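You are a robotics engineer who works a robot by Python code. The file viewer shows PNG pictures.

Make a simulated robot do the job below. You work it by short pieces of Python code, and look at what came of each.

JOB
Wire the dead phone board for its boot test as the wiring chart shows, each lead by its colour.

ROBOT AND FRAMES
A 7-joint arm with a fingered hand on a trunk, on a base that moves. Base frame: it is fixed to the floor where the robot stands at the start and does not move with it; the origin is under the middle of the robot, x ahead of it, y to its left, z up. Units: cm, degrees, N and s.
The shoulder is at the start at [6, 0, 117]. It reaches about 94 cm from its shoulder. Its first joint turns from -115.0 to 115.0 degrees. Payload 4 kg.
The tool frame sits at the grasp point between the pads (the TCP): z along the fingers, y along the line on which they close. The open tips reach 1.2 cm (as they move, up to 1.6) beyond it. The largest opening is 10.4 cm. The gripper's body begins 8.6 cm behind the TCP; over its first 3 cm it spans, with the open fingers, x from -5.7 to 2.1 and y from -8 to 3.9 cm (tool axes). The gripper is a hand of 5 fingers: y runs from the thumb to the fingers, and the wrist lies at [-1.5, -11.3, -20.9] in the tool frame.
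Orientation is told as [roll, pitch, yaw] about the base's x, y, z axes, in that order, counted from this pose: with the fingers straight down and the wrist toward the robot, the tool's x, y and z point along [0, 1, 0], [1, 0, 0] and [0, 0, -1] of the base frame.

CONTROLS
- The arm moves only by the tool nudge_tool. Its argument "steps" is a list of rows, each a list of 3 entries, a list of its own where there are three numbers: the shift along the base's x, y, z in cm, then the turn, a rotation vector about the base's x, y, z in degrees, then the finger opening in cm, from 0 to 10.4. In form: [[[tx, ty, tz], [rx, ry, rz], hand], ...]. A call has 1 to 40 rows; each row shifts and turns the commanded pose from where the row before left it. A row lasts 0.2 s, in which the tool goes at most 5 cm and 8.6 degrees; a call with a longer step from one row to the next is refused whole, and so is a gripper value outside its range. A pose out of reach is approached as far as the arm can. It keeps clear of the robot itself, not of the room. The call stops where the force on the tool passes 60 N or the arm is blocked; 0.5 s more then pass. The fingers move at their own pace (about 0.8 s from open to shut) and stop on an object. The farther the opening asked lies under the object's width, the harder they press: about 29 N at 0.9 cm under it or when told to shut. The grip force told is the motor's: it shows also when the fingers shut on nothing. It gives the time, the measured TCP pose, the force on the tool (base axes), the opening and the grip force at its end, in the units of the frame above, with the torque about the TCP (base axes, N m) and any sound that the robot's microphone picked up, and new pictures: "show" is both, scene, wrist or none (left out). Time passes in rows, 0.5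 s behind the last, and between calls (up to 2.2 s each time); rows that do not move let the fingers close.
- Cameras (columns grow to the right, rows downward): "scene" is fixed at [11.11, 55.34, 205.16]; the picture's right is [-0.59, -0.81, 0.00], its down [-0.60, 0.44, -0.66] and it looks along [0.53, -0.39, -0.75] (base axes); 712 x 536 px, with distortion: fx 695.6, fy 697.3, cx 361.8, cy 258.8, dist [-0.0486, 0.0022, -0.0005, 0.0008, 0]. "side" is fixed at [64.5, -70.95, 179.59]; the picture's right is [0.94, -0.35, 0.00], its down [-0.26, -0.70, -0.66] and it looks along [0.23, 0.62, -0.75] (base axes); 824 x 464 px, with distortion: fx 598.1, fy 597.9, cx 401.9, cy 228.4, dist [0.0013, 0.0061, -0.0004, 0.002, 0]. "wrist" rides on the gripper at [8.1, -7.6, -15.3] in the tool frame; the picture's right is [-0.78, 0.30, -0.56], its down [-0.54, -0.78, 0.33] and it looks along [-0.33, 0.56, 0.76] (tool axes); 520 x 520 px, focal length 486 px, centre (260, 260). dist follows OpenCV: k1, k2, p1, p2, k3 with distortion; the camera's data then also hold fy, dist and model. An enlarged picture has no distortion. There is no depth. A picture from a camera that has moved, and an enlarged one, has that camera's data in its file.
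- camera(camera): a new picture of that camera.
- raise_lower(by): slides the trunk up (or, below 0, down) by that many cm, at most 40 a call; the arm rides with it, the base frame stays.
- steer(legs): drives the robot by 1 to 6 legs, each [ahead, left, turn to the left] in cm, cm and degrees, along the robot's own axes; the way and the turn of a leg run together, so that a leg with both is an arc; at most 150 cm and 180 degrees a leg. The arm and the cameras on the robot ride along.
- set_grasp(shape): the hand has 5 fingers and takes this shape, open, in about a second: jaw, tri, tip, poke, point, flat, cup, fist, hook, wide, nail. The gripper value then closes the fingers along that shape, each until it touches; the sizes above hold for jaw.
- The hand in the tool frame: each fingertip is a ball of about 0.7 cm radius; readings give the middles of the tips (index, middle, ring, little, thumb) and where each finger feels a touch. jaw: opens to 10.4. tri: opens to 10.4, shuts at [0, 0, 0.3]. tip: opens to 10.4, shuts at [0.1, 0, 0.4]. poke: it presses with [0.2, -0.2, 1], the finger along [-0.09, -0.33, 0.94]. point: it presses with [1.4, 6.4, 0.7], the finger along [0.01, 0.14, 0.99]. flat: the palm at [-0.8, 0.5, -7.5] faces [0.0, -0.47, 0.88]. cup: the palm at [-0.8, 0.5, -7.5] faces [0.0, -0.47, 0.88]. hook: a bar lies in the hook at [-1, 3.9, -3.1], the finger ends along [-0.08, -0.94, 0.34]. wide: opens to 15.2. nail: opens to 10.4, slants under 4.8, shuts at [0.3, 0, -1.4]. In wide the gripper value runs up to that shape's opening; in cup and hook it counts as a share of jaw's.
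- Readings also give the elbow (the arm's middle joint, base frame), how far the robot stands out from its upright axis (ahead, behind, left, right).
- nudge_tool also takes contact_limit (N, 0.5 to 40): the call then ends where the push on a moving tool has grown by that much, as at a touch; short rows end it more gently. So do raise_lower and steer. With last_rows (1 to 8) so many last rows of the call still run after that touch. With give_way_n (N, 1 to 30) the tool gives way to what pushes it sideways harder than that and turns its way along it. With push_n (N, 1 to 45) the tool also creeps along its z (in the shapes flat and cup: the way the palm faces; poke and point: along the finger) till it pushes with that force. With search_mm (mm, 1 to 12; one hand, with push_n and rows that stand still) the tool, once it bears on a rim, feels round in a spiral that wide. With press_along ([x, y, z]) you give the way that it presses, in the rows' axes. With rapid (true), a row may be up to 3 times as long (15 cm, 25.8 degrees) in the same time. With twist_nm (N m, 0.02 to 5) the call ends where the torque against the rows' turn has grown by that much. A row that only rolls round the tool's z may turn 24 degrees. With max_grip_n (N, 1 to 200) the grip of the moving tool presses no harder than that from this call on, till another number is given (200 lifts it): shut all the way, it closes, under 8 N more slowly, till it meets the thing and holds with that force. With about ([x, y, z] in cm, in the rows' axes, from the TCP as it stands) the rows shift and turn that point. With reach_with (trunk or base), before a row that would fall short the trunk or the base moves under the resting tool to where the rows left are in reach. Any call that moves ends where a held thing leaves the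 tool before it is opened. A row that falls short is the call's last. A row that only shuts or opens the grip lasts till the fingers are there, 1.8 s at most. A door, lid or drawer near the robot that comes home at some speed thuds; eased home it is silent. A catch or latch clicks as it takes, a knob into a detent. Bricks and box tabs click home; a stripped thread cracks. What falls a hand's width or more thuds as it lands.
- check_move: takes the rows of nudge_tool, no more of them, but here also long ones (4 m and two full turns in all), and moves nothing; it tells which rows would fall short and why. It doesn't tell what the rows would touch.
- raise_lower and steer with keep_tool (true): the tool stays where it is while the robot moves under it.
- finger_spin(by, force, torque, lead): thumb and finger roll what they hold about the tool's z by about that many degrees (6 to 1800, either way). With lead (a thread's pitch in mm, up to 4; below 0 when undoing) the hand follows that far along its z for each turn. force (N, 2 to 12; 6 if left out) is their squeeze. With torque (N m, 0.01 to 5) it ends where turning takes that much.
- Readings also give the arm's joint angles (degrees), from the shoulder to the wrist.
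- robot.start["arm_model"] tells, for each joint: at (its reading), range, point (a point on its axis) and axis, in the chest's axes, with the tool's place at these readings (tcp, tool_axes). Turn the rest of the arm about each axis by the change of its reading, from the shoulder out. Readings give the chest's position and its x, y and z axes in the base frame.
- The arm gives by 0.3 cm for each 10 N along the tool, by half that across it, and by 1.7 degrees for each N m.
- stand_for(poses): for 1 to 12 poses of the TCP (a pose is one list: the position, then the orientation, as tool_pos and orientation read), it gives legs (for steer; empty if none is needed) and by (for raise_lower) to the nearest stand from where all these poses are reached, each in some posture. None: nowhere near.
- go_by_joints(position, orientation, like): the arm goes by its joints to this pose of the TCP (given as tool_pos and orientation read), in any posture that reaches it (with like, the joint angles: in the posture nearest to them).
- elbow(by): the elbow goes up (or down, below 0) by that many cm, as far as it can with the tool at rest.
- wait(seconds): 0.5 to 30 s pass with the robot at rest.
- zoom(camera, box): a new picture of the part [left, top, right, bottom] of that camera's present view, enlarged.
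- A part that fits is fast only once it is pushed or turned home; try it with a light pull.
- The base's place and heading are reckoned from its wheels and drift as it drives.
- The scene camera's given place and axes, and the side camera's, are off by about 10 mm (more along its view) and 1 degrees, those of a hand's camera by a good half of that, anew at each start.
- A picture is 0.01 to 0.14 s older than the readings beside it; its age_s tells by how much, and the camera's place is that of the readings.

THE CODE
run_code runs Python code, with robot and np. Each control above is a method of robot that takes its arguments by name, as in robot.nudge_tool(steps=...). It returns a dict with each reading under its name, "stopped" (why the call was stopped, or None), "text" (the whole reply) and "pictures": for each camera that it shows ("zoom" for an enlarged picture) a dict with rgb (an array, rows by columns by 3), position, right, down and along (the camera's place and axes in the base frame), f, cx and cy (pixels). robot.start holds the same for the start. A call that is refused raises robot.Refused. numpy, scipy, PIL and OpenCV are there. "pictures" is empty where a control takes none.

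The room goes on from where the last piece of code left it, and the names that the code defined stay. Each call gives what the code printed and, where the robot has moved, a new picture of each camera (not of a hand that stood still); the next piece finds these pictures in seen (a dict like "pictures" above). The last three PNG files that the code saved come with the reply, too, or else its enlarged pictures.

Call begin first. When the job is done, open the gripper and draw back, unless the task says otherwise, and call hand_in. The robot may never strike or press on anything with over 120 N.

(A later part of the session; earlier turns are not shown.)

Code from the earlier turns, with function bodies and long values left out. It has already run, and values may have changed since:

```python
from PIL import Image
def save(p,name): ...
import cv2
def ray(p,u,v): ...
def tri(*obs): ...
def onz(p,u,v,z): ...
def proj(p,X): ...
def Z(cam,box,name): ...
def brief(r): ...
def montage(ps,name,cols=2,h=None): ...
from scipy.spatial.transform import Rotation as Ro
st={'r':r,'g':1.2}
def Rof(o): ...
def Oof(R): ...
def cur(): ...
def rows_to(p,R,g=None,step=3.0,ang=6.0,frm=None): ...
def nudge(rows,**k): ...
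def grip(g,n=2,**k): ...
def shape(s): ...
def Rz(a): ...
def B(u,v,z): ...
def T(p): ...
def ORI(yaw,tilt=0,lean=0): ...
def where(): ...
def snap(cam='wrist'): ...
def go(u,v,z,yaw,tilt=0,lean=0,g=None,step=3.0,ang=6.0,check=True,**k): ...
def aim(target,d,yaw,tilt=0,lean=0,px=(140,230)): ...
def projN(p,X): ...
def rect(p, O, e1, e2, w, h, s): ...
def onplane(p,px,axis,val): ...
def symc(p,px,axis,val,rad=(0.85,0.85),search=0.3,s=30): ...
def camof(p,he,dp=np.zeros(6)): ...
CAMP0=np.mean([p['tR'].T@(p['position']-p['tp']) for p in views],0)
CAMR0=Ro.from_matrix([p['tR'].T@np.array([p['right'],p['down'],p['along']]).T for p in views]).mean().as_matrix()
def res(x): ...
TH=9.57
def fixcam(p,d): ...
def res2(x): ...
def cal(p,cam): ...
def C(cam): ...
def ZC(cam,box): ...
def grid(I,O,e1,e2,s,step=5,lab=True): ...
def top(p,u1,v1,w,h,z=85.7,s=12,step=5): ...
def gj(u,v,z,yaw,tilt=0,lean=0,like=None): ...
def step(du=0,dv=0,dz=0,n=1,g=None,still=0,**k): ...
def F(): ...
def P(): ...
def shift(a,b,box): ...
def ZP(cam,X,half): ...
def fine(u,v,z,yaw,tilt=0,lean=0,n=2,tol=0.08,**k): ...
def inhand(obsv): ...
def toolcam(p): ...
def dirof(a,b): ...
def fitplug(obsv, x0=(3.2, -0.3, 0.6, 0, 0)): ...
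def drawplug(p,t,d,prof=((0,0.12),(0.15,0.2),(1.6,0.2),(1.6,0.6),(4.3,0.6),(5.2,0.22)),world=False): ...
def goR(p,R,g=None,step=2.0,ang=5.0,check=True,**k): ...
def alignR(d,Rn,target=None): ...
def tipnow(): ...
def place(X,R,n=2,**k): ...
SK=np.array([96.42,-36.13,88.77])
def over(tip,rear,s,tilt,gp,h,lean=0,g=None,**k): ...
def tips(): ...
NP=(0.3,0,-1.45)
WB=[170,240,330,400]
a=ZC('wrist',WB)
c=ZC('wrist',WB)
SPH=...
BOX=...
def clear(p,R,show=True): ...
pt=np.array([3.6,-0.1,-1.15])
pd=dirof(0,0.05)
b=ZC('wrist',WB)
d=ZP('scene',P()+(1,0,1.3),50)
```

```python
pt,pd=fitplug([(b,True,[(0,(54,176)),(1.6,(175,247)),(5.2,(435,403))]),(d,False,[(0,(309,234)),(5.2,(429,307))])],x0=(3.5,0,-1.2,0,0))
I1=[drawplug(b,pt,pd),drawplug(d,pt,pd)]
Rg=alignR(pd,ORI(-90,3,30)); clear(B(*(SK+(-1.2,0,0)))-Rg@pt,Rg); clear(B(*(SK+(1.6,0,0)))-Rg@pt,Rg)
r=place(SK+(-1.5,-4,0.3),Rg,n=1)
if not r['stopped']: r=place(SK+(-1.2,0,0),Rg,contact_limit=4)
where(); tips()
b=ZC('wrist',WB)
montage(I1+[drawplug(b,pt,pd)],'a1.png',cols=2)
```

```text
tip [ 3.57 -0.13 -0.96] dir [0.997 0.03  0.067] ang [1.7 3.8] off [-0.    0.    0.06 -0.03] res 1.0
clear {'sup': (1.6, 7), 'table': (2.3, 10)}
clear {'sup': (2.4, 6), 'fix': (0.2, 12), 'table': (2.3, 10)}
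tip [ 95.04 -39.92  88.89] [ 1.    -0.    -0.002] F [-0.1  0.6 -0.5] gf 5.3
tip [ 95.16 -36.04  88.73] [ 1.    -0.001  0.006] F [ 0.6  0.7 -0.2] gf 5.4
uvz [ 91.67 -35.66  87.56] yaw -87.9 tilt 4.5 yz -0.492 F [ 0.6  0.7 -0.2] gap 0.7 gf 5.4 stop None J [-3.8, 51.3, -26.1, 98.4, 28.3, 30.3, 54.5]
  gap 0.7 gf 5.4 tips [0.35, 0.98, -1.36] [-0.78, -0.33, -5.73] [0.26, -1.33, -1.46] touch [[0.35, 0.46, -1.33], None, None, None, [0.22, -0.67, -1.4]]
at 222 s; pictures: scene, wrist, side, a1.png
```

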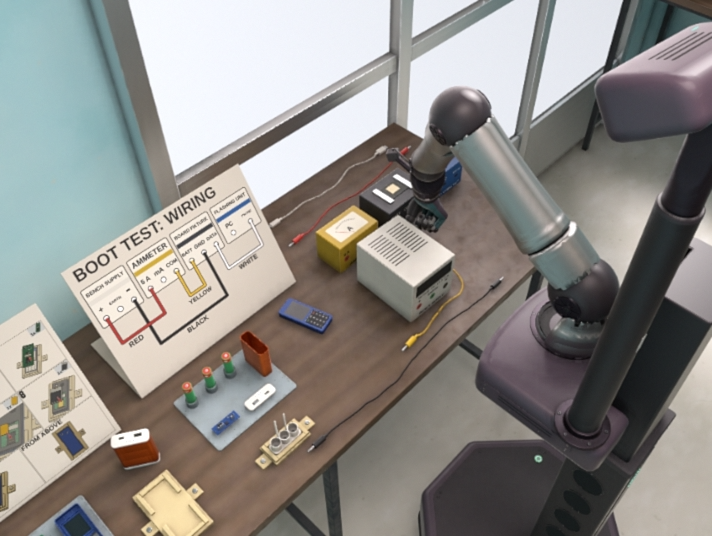

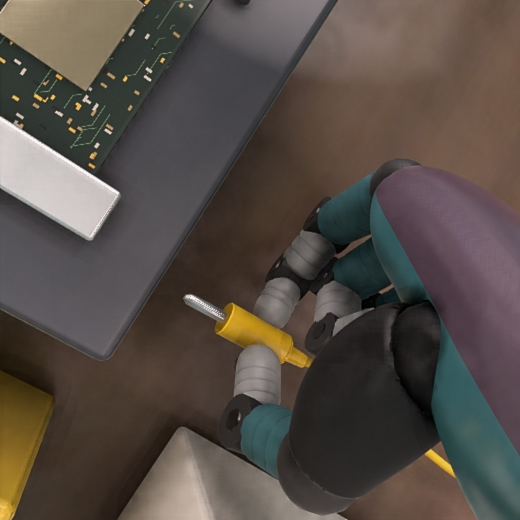

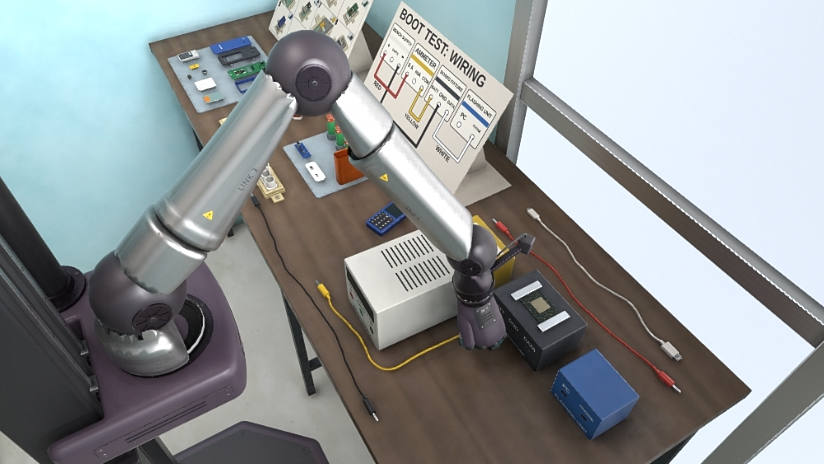

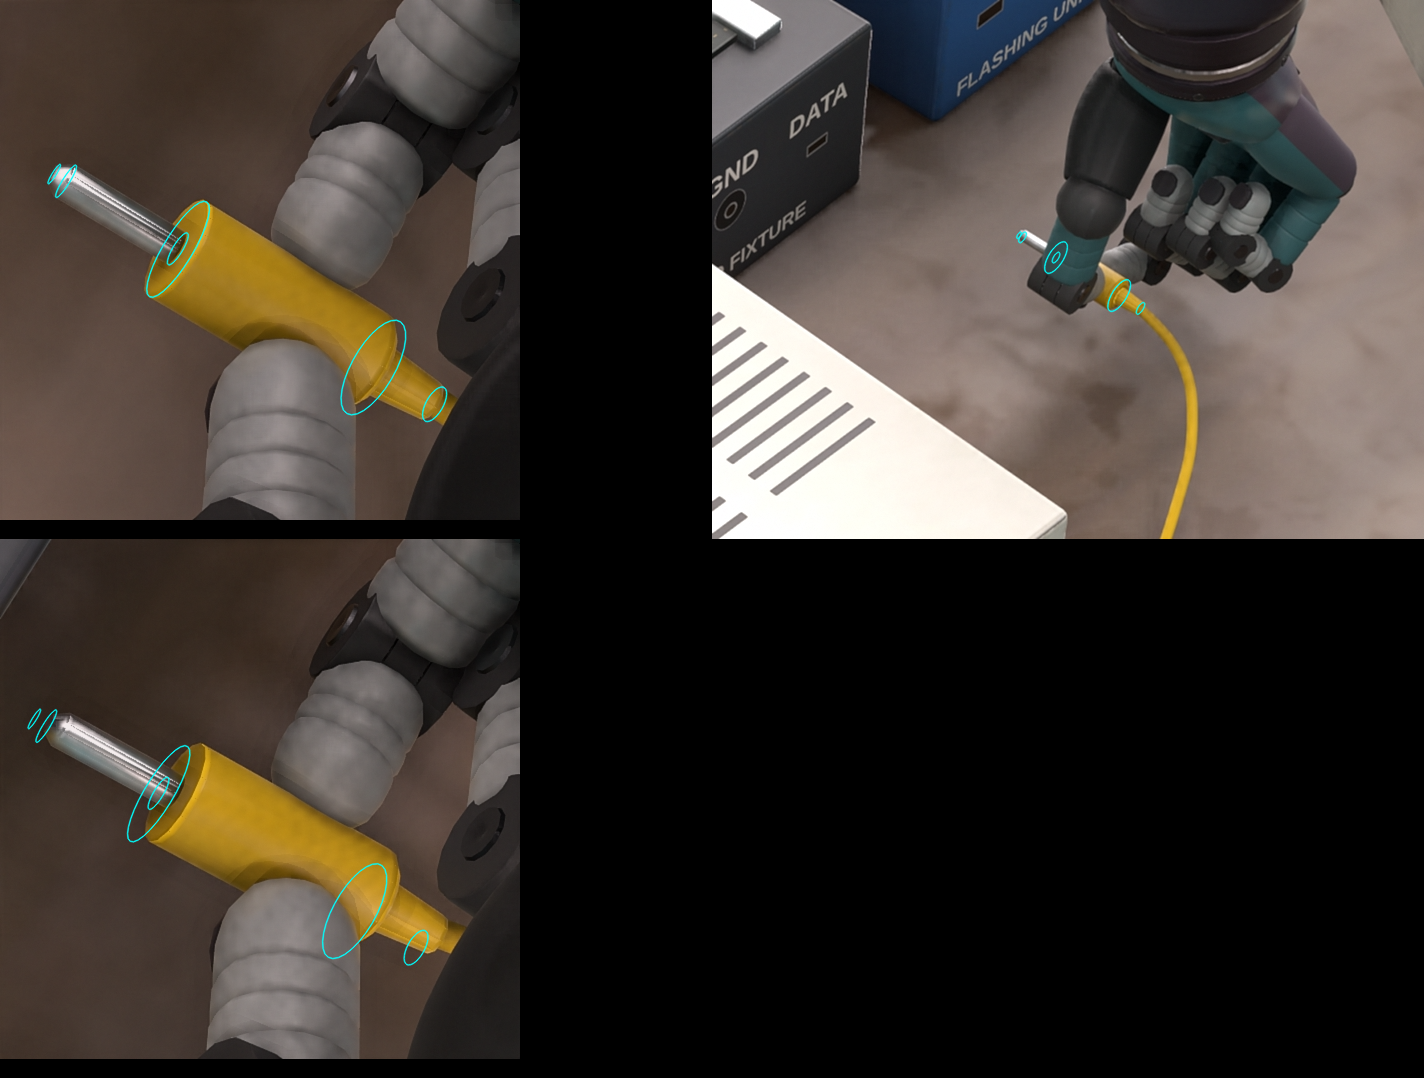

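```python
def toolfromcam(p):
    Rn=np.array([p['right'],p['down'],p['along']]).T; Rt=Ro.from_matrix(Rn@CAMR0.T).as_matrix(); return p['position']-Rt@CAMP0,Rt
def cur2():
    p,R=toolfromcam(robot.camera(camera='wrist')['pictures']['wrist']); p0,Rr=cur()
    return 0.6*p+0.4*p0,Ro.from_matrix([R,Rr]).mean().as_matrix()
def mk(raw,cam):
    p=cal(raw,cam); p['tp'],p['tR']=toolfromcam(raw) if cam=='wrist' else cur2(); return p
def C(cam): return mk(robot.camera(camera=cam)['pictures'][cam],cam)
def ZC(cam,box): return mk(robot.zoom(camera=cam,box=[int(b) for b in box])['pictures']['zoom'],cam)
for i in range(3):
    w=robot.camera(camera='wrist')['pictures']['wrist']; print(T(toolfromcam(w)[0]),P(),w['position'])
b2=ZC('wrist',WB)
pt0,pd0=fitplug([(b2,True,[(0,(54,176)),(1.6,(175,247)),(5.2,(435,403))]),(d,False,[(0,(309,234)),(5.2,(429,307))])],x0=(3.5,0,-1.2,0,0))
pt,pd=fitplug([(b2,True,[(0,(53,184)),(1.6,(175,251)),(5.2,(438,395))]),(d,False,[(0,(309,234)),(5.2,(429,307))])],x0=(3.5,0,-1.2,0,0))
def tipnow():
    p,R=cur2(); return T(p+R@pt),(Rz(-TH)@R@pd).round(3)
print(tipnow())
Image.fromarray(drawplug(b2,pt,pd)).save('a1.png')
```

```text
[ 91.64 -35.73  87.7 ] [ 91.67 -35.66  87.56] [103.19 -19.78 105.26]
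[ 91.64 -35.73  87.7 ] [ 91.67 -35.66  87.56] [103.19 -19.78 105.26]
[ 91.64 -35.73  87.7 ] [ 91.67 -35.66  87.56] [103.19 -19.78 105.26]
tip [ 3.48 -0.05 -0.98] dir [0.997 0.032 0.066] ang [1.8 3.8] off [ 0.01  0.   -0.06 -0.05] res 1.0
tip [ 3.46 -0.13 -0.99] dir [ 0.998 -0.002  0.057] ang [-0.1  3.3] off [ 0.01 -0.   -0.07 -0.07] res 2.5
(array([ 95.03, -36.1 ,  88.83]), array([0.999, 0.023, 0.029]))
at 222 s; pictures: a1.png
```

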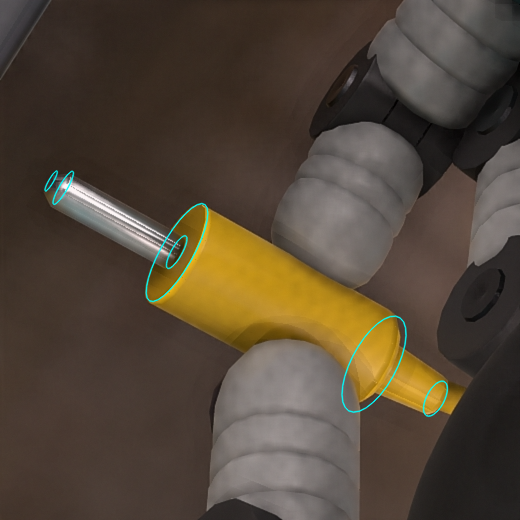

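```python
def rep(): 
    r=st['r']; print('tip',tipnow()[0],'F',F(),'gf',r['gripper_force'],'gap',r['finger_gap'],[l for l in r['text'].split('\n') if 'sound' in l or 'heard' in l or 'click' in l or 'stopp' in l])
step(du=1.0,dz=-0.04,n=2); rep()
ims=[]
for i in range(5):
    r=step(du=0.25,still=2); rep()
    if F()[0]<-2.5: break
b=ZC('wrist',WB); c=ZP('side',SK,50)
montage([drawplug(b,pt,pd),c],'a1.png')
```

```text
tip [ 96.2  -36.21  88.82] F [ 0.4  0.2 -0.3] gf 5.0 gap 0.7 []
tip [ 96.23 -36.13  88.81] F [ 0.5 -0.1  0.4] gf 5.0 gap 0.7 []
tip [ 96.57 -36.23  88.77] F [-0.  -0.3 -0.7] gf 5.1 gap 0.7 []
tip [ 96.79 -36.29  88.86] F [-0.1  0.1 -0.3] gf 5.2 gap 0.7 []
tip [ 96.97 -36.28  88.88] F [-2.3 -0.3 -0.5] gf 4.8 gap 0.7 []
tip [ 97.23 -36.2   88.84] F [-4.9 -0.2  0.3] gf 5.0 gap 0.7 []
at 229 s; pictures: scene, wrist, side, a1.png
```

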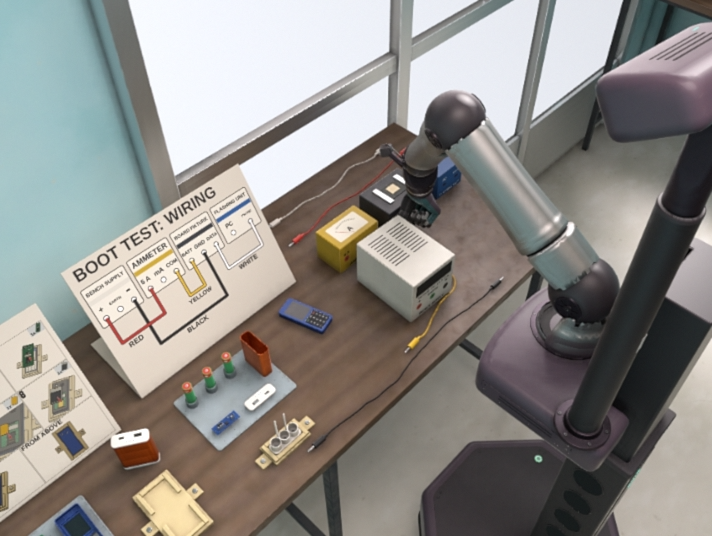

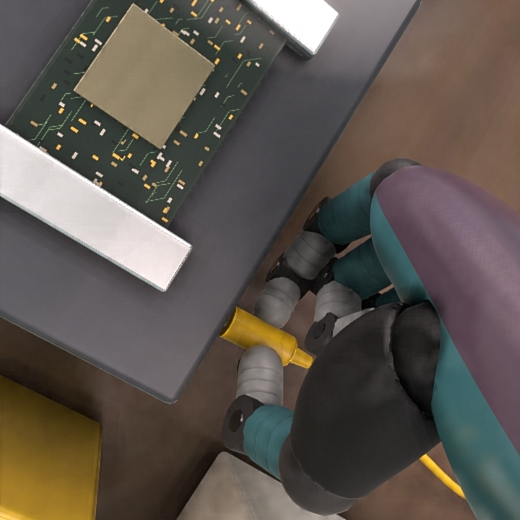

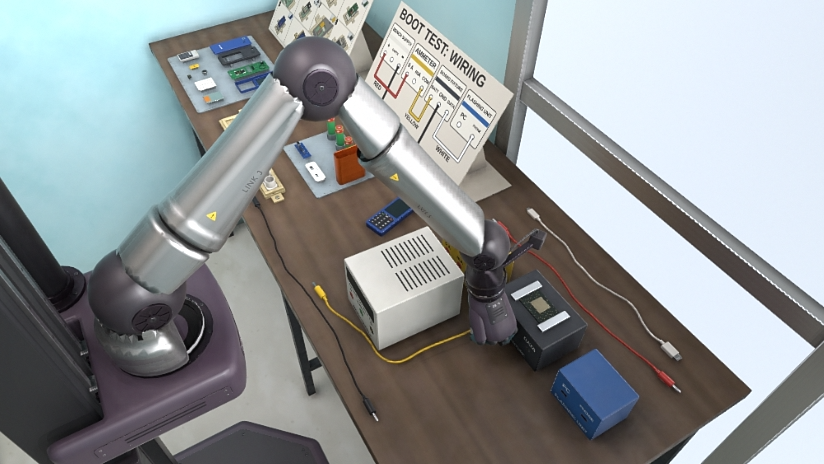

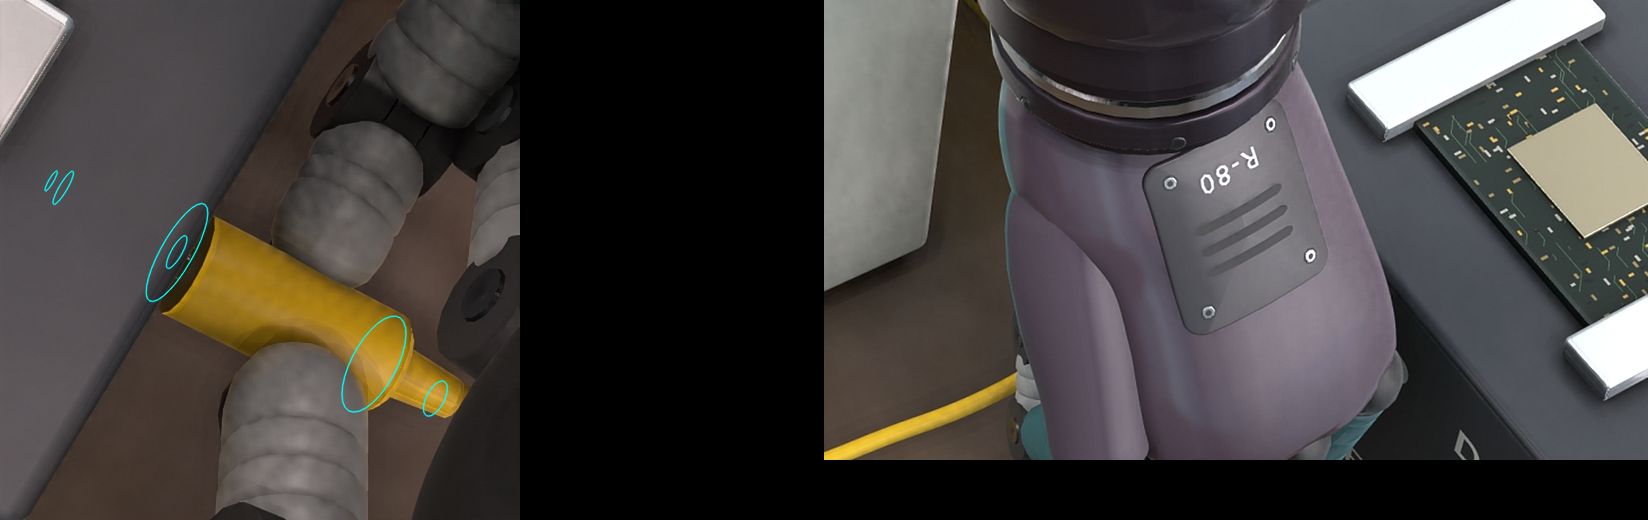

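```python
r=grip(0,n=2,max_grip_n=16); rep(); tips()
ims=[]
for i in range(7):
    r=step(du=0.3,still=2); rep()
    if i%2==0: ims.append(drawplug(ZC('wrist',WB),pt,pd))
    if F()[0]<-13 or tipnow()[0][0]>98.4: break
tips()
ims.append(drawplug(ZC('wrist',WB),pt,pd))
montage(ims,'a1.png',cols=3)
```

```text
tip [ 97.28 -36.17  88.84] F [-4.   0.3  0. ] gf 15.8 gap 0.63 []
  gap 0.63 gf 15.8 tips [0.34, 0.95, -1.36] [-0.8, -0.15, -5.8] [0.16, -1.16, -1.59] touch [[0.3, 0.45, -1.31], None, None, None, [0.21, -0.76, -1.49]]
tip [ 97.54 -36.31  88.82] F [-3.9 -0.2  0.6] gf 15.5 gap 0.57 []
tip [ 97.68 -36.22  88.76] F [-9.   2.1  2.1] gf 15.8 gap 0.57 []
tip [ 97.74 -36.16  88.68] F [-13.1   1.    2.2] gf 15.9 gap 0.57 []
  gap 0.57 gf 15.9 tips [0.34, 0.95, -1.36] [-0.73, -0.27, -5.87] [0.05, -1.03, -1.58] touch [[0.28, 0.4, -1.32], None, None, None, [0.05, -0.64, -1.33]]
at 232 s; pictures: scene, wrist, side, a1.png
```

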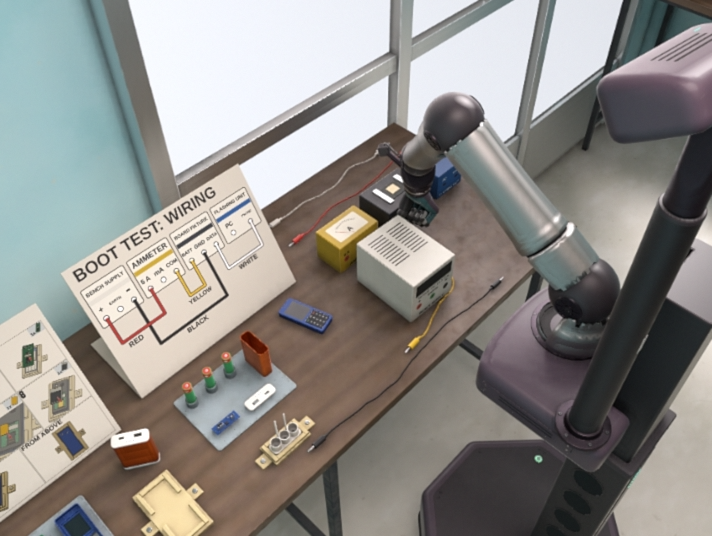

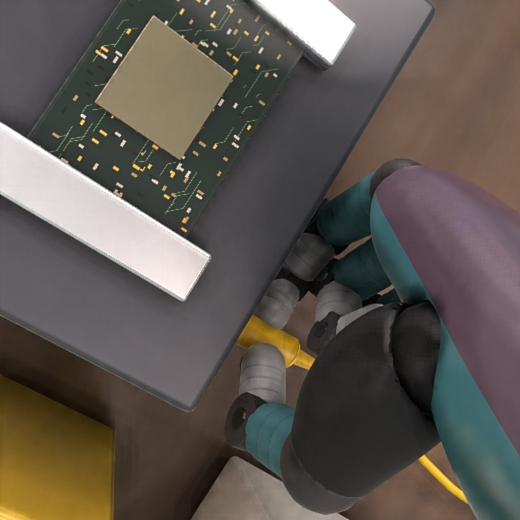

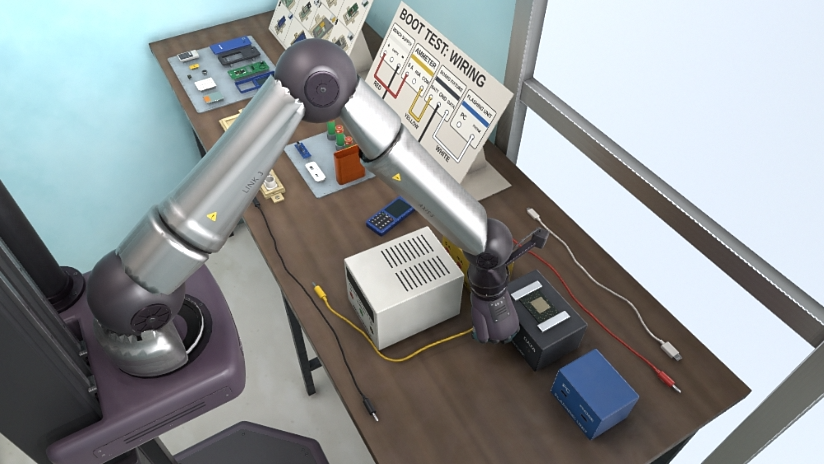

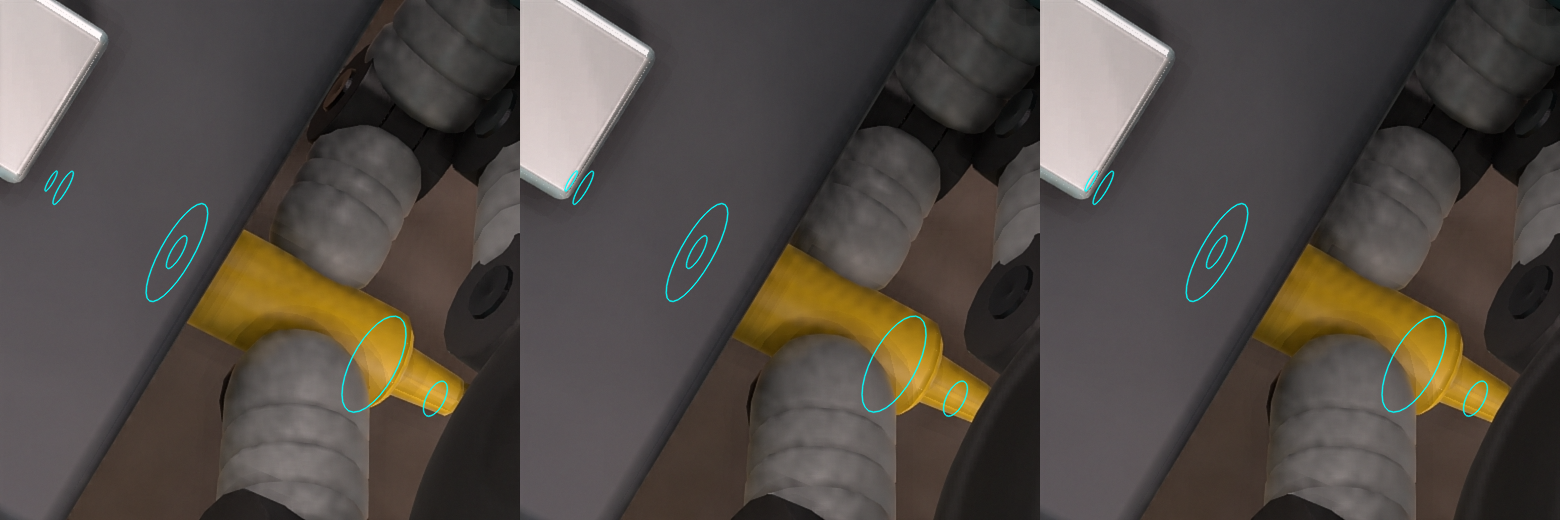

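```python
print(st['r']['text'])
def line():
    r=st['r']; p,R=cur(); f=np.array(r.get('mean force',r['wrist_force']),float); tq=np.array(r['torque'])*100
    x=np.cross(f,tq)/(f@f); print('F tool',(R.T@f).round(1),'line through (tool)',(R.T@x).round(1))
line()
c=ZP('side',SK,69); d=ZP('scene',SK,59)
montage([c,d],'a1.png')
```

```text
time_s: 231.7
tool_pos: [98.97, -19.56, 87.61]
orientation: [4.8, 29.6, -78.6]
wrist_force: [-13.1, -1.2, 2.2]
mean force: [-12.68, -0.78, 0.47]
torque: [0.0, -0.16, -0.11]
finger_gap: 0.57
gripper_force: 15.9
shape: nail
fingertips: [[0.34, 0.95, -1.36], [-0.73, -0.27, -5.87], [-2.52, -0.39, -6.5], [-3.67, -0.54, -7.02], [0.05, -1.03, -1.58]]
touch: [[0.28, 0.4, -1.32], -, -, -, [0.05, -0.64, -1.33]]
joint angles: [-4.2, 54.4, -26.9, 92.0, 27.9, 34.2, 56.9]
elbow: [75.4, -9.53, 137.13]
joints allow a turn about the tool's z of: [120.0, -250.0]
trunk travel left (down, up): [-74.9, 24.1]
robot x, y, heading: [41.65, -17.39, 9.9]
stands out: [58.6, 27.6, 27.6, 27.6]
chest position: [41.83, -17.21, 116.98]
chest axes: [[0.9855, 0.1695, -0.0003], [-0.1695, 0.9855, -0.0006], [0.0002, 0.0006, 1.0]]
F tool [-12.6  -1.7  -0.6] line through (tool) [ 0.1  0.1 -1.5]
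at 232 s; pictures: a1.png
```

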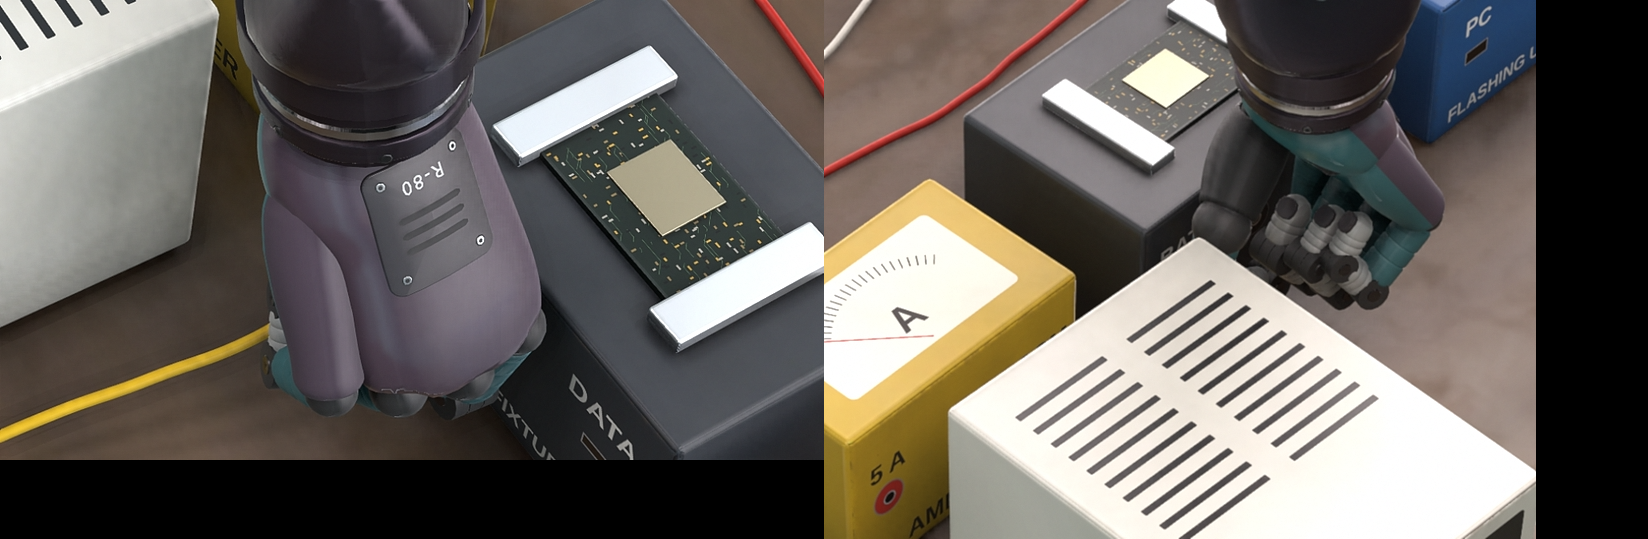

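```python
step(du=-0.7,still=2); rep()
grip(2.2); tips()
p,R=cur(); 
goR(p-R[:,2]*4+B(-1,0,0),R); goR(cur()[0]+B(-3,-3,5),R)
go(86,-44,97,-60,25,0); where()
a=ZP('wrist',SK-(1.5,0,0),60); c=ZP('side',SK-(1.5,0,0),69)
montage([top(q,99,-32,8,9,z=88.77,s=80,step=1) for q in (a,c)],'a1.png'); montage([a,c],'a2.png')
```

```text
tip [ 97.64 -36.13  88.84] F [-0.2 -0.5  0.5] gf 16.2 gap 0.57 []
  gap 2.33 gf 0.0 tips [0.24, 1.88, -1.42] [-0.9, -0.41, -4.85] [0.22, -1.91, -1.5] touch None
uvz [ 85.94 -44.07  96.89] yaw -59.6 tilt 24.8 yz 0.005 F [-0.1  0.2  0.8] gap 2.33 gf 0.1 stop None J [35.5, 29.5, 6.5, 127.4, 8.6, -20.9, 27.8]
at 239 s; pictures: scene, wrist, side, a1.png, a2.png
```

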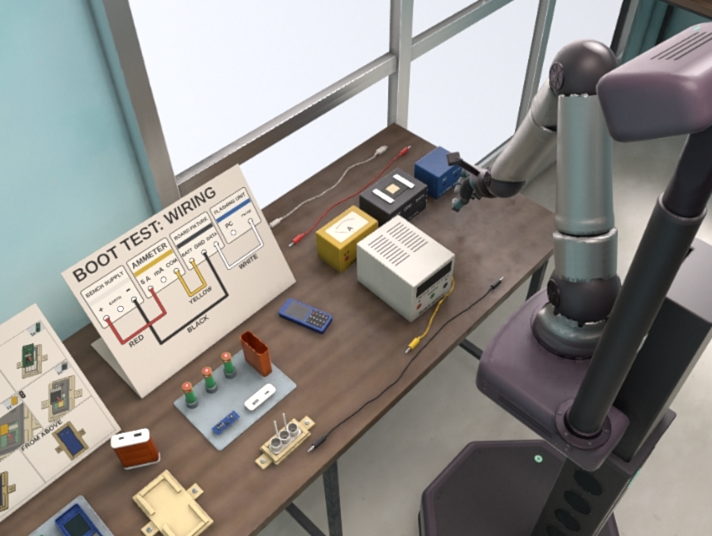

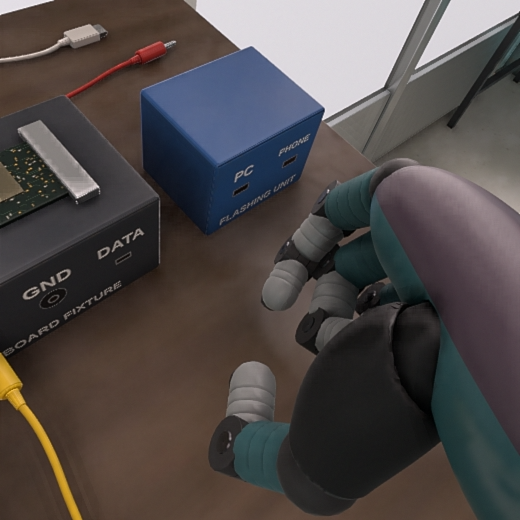

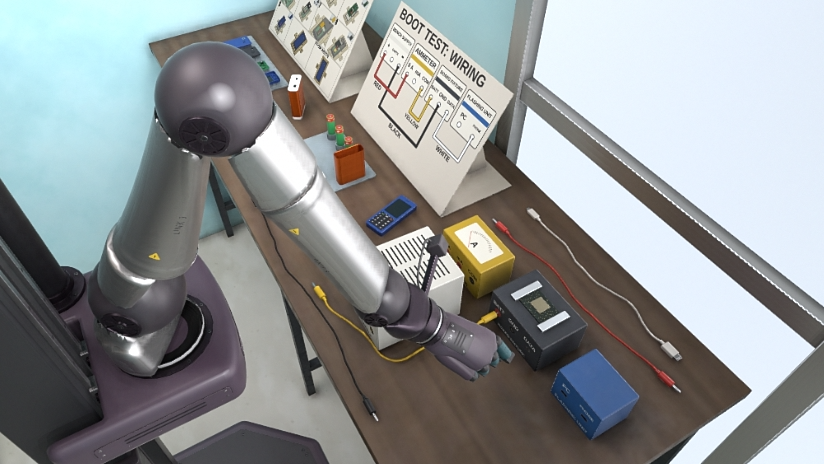

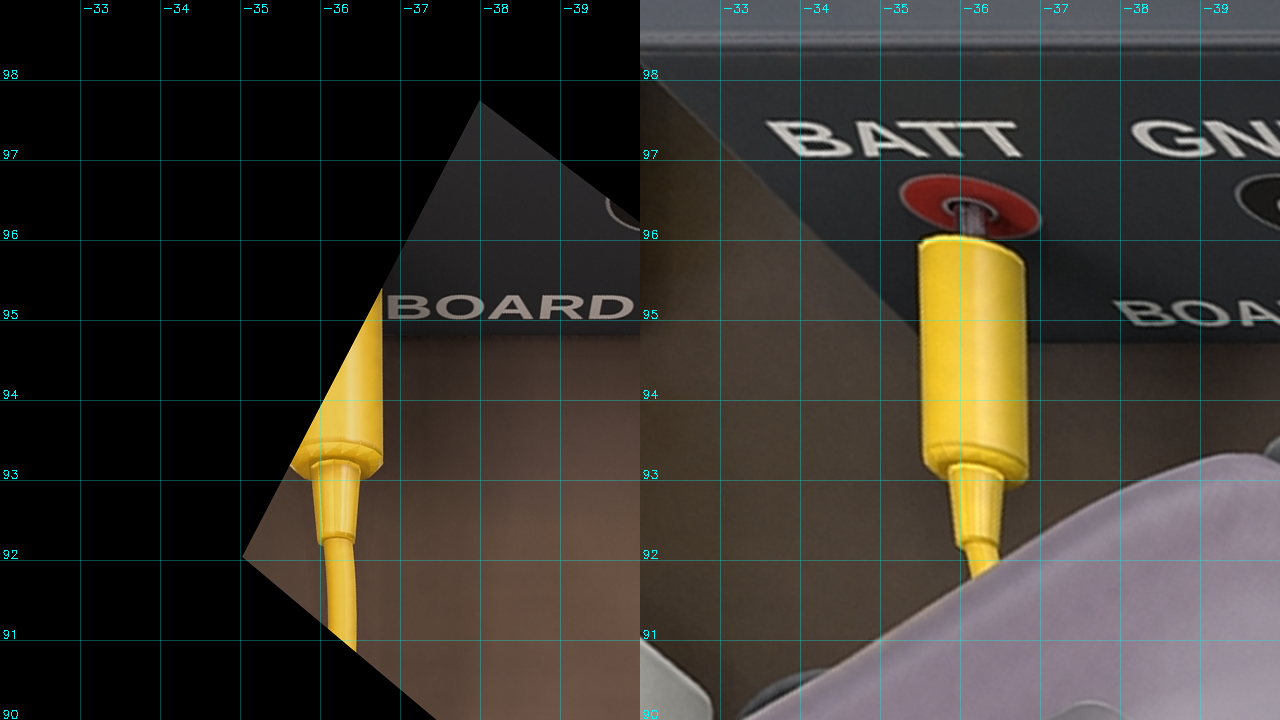

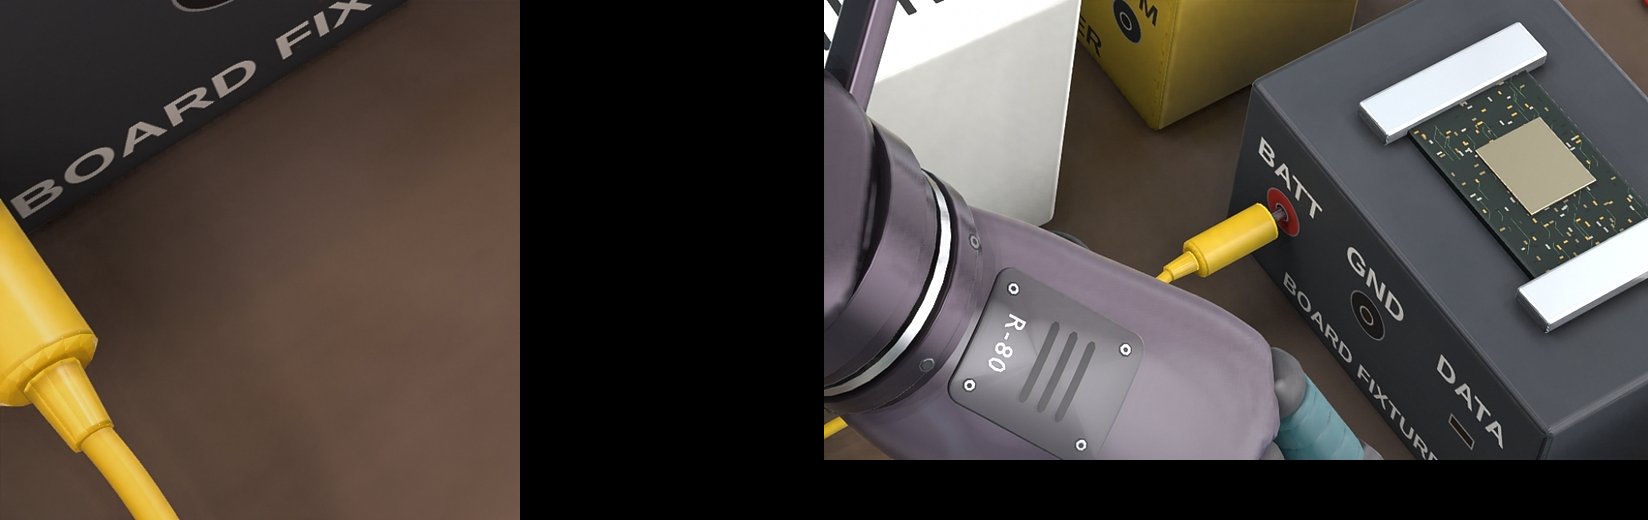

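```python
def pinch_at(X,R,g=2.2,up=4.0,gp=(0.3,-0.1,-1.33)):
    q=B(*X)-R@np.array(gp)
    r=goR(q-R[:,2]*up+B(-0.5,0,0),R,g=g)
    if r is None or r['stopped']: return r
    r=goR(q,R,g=g,step=1.0,contact_limit=4)
    if r['stopped']: return r
    p,_=cur2(); e=q-p
    if np.linalg.norm(e)>0.1: r=nudge([[list(map(float,e)),[0,0,0],g]])
    return r
Rg=ORI(-90,4,30)
go(90,-40,95,-90,4,30)
pinch_at((93.85,-36.13,88.75),Rg); where()
grip(0,n=3,max_grip_n=8); tips(); grip(0,n=2,max_grip_n=25); tips(); print(F())
ims=[ZC('wrist',WB)]
for i in range(8):
    r=step(du=0.2,still=2); print(T(cur2()[0]),F(),r['gripper_force'],[l for l in r['text'].split('\n') if 'sound' in l or 'click' in l])
    if F()[0]<-17: break
line(); tips()
ims.append(ZC('wrist',WB))
montage([top(q,98,-33,6,7,z=88.77,s=80,step=1) for q in ims]+ims,'a1.png')
```

```text
uvz [ 93.66 -35.61  87.57] yaw -87.5 tilt 4.2 yz -0.502 F [-0.6 -0.5  0.1] gap 2.33 gf 0.0 stop None J [-6.9, 54.8, -30.7, 93.8, 34.3, 34.7, 51.2]
  gap 0.64 gf 7.7 tips [0.46, 0.87, -1.31] [-0.91, -0.36, -5.62] [0.23, -1.3, -1.61] touch [[0.46, 0.45, -1.25], None, None, None, [0.19, -0.75, -1.37]]
  gap 0.45 gf 24.7 tips [0.41, 0.85, -1.28] [-0.87, -0.26, -5.95] [0.2, -1.19, -1.57] touch [[0.44, 0.45, -1.32], None, None, None, [0.22, -0.71, -1.51]]
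[-1.2 -0.4  0.8]
[ 93.82 -35.55  87.54] [-5.  -1.6  0.6] 24.9 []
[ 93.77 -35.63  87.56] [-5.8 -2.1 -0.6] 24.6 []
[ 93.91 -35.71  87.66] [-8.9 -2.7 -0.1] 25.3 []
[ 94.07 -35.61  87.47] [-11.7  -2.5   0.9] 24.9 []
[ 94.11 -35.61  87.46] [-14.8  -2.1   2.5] 24.8 []
[ 94.48 -35.68  87.47] [-12.   -2.8   1.1] 25.5 []
[ 94.51 -35.68  87.47] [-14.3  -2.5   2. ] 24.5 []
[ 94.57 -35.66  87.56] [-17.   -2.3   0.3] 25.1 []
F tool [-17.3   0.6  -2.9] line through (tool) [ 0.2  0.2 -1.4]
  gap 0.47 gf 25.1 tips [0.41, 0.85, -1.28] [-0.87, -0.26, -5.95] [0.07, -1.16, -1.59] touch [[0.42, 0.57, -1.33], None, None, None, [0.04, -0.63, -1.51]]
at 253 s; pictures: scene, wrist, side, a1.png
```

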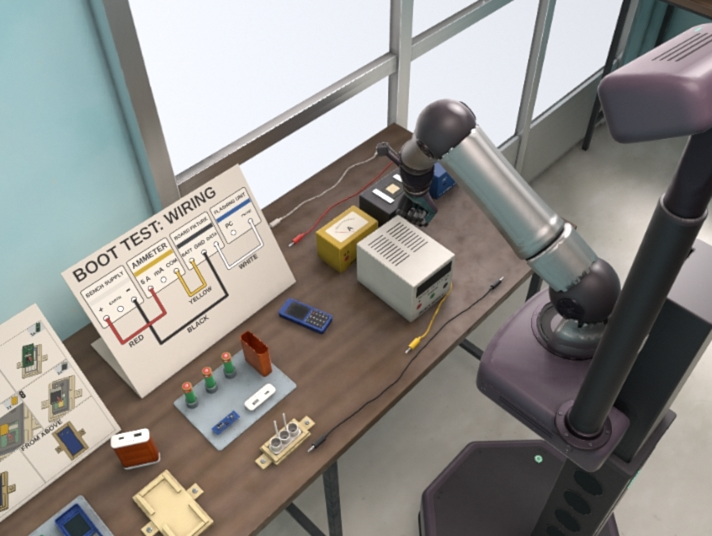

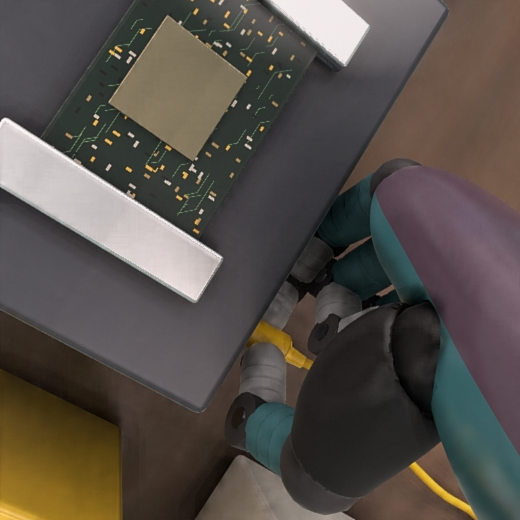

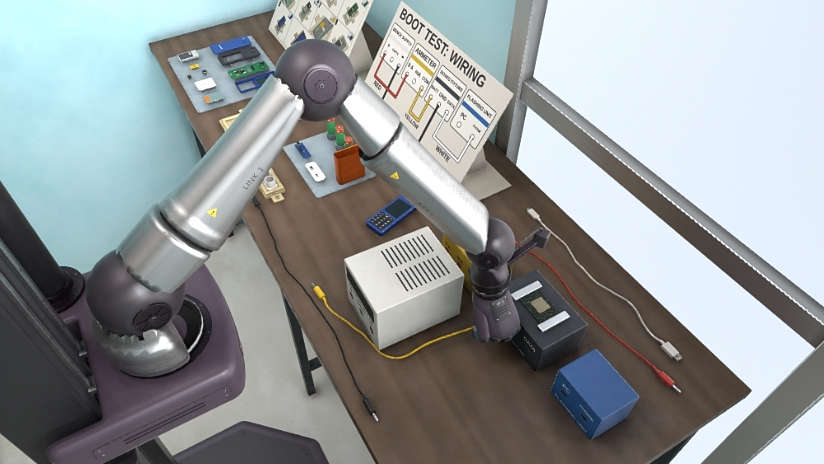

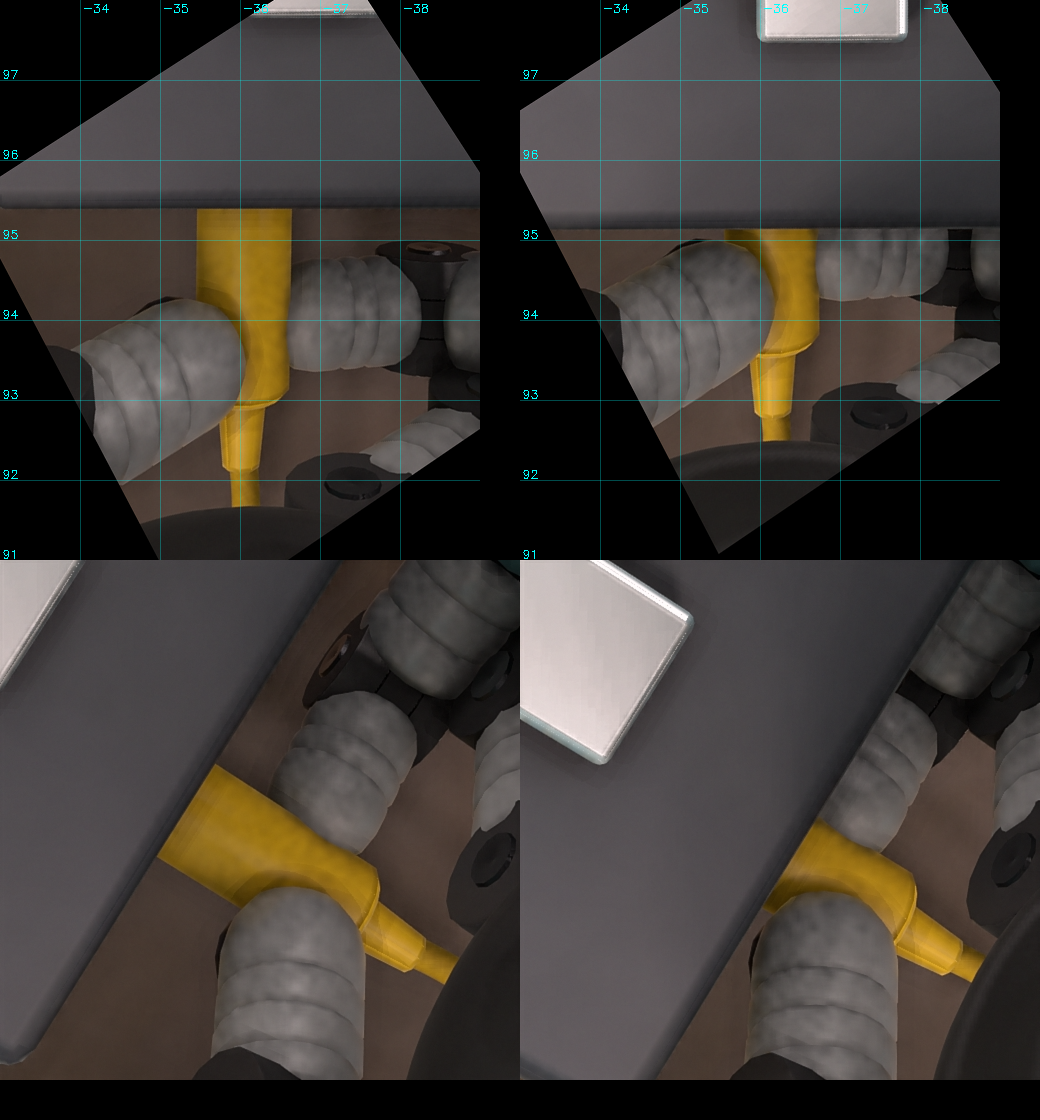

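```python
def unload(lim=1.5):
    for i in range(3):
        f=np.array(st['r'].get('mean force',st['r']['wrist_force']),float)
        if np.linalg.norm(f)<lim: break
        nudge([[list(map(float,f*0.05)),[0,0,0],st['g']]]+[[[0,0,0],[0,0,0],st['g']]]*2)
    print('unloaded',F())
unload()
for i in range(3):
    step(du=-0.1,still=2); print(T(cur2()[0]),F())
    if F()[0]>3: break
unload()
def letgo(up=4,back=1.0):
    grip(2.2); p,R=cur(); goR(p-R[:,2]*up+B(-back,0,0),R)
letgo(); goR(cur()[0]+B(-4,-6,6),cur()[1]); go(82,-48,102,-90,10,10); where()
c=ZP('side',SK-(1.5,0,0),69)
Image.fromarray(top(c,99,-32,16,9,z=88.77,s=70,step=1)).save('a1.png')
```

```text
unloaded [ 2.7  0.8 -0.9]
[ 94.24 -35.7   87.67] [ 5.3  1.  -0.1]
unloaded [ 0.3 -0.2 -0.1]
uvz [ 82.11 -48.23 102.1 ] yaw -88.0 tilt 10.2 yz -0.174 F [ 0.1  0.2 -0.5] gap 2.25 gf 0.0 stop None J [-17.0, 31.5, -54.4, 116.5, 16.6, 22.2, 50.2]
at 263 s; pictures: scene, wrist, side, a1.png
```

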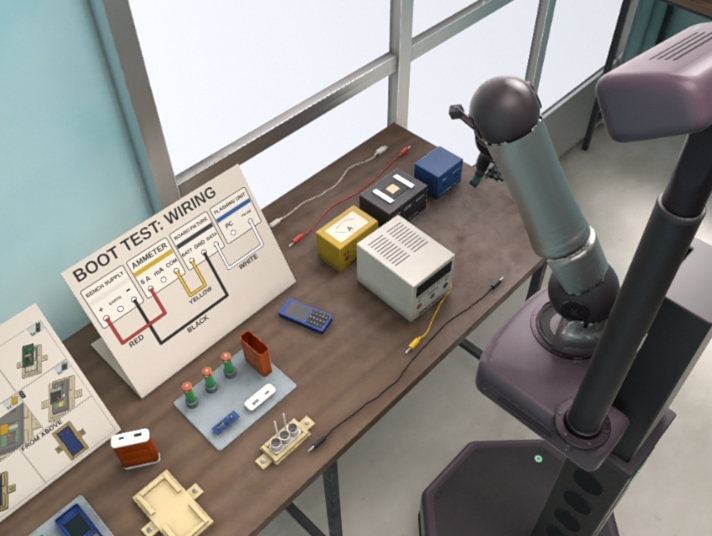

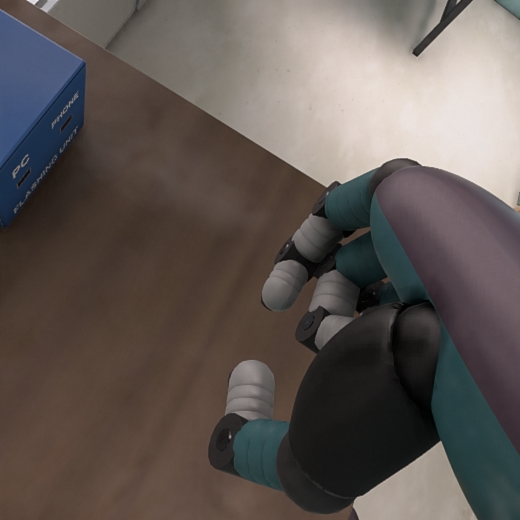

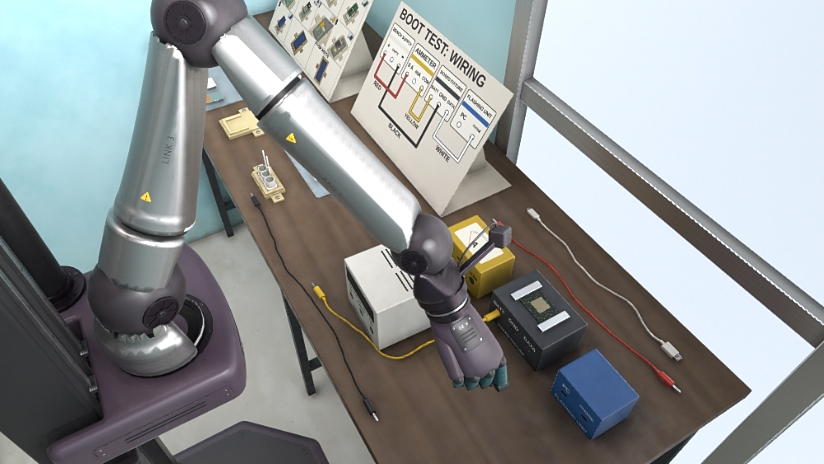

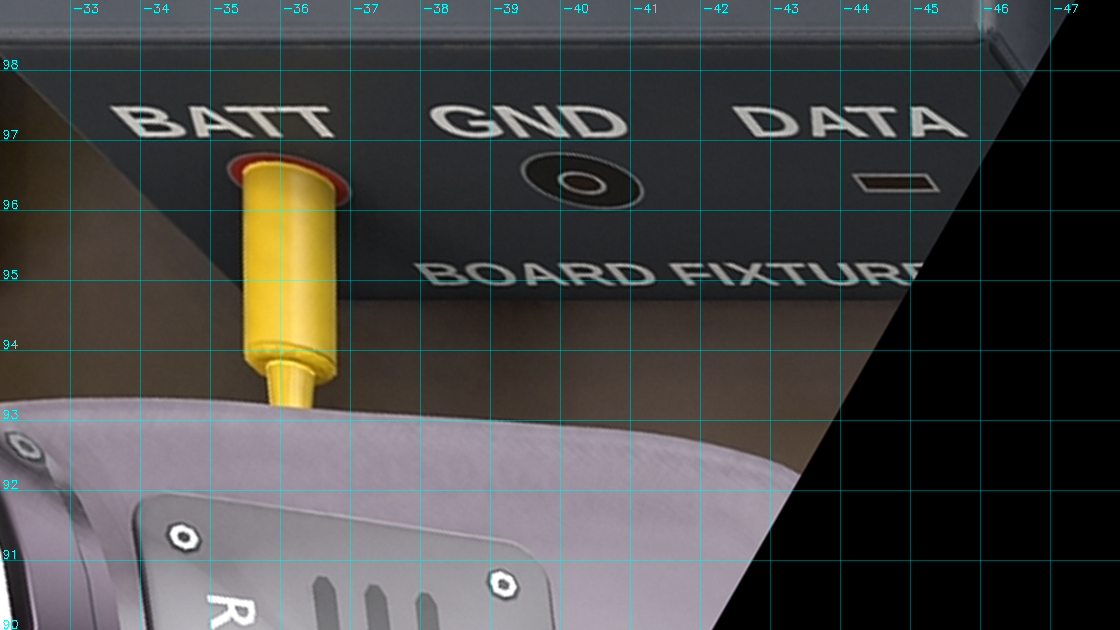

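```python
grip(0.8,max_grip_n=5); tips()
def toolrect(p,xp,s=50):
    c=toolcam(p); y,z=np.meshgrid(np.arange(-7*s,7*s)/s,np.arange(-8*s,1*s)/s)
    X=np.stack([np.full(y.size,xp),y.ravel(),z.ravel()],1); uv=projN(c,X)
    I=cv2.remap(np.asarray(p['rgb']).astype(np.uint8),uv[:,0].reshape(y.shape).astype(np.float32),uv[:,1].reshape(y.shape).astype(np.float32),cv2.INTER_CUBIC)
    return grid(I,(0,-7,-8),(0,1,0),(0,0,1),s,1)
# hold the hand so that the side camera looks at it along the tool's x
go(80,-50,104,-150,20,0); go(78,-52,104,-215,35,0); where()
c=ZP('side',P()+(0,0,3),69); print('view dir in tool',(cur()[1].T@(cur()[0]-c['position'])).round(0))
w=ZC('wrist',[170,150,470,450])
montage([toolrect(c,0.4),toolrect(w,0.4)],'a1.png')
```

```text
gap 0.85 gf 0.0 tips [0.36, 1.0, -1.43] [-0.95, -0.38, -4.78] [0.3, -1.19, -1.47] touch None
uvz [ 78.07 -51.99 103.98] yaw 144.7 tilt 35.0 yz 0.002 F [-0.2 -0.6 -1.4] gap 0.86 gf 0.0 stop None J [-11.3, 79.7, -82.3, 74.3, 33.1, 106.5, 160.6]
view dir in tool [-74.  -5.  39.]
at 271 s; pictures: scene, wrist, side, a1.png
```

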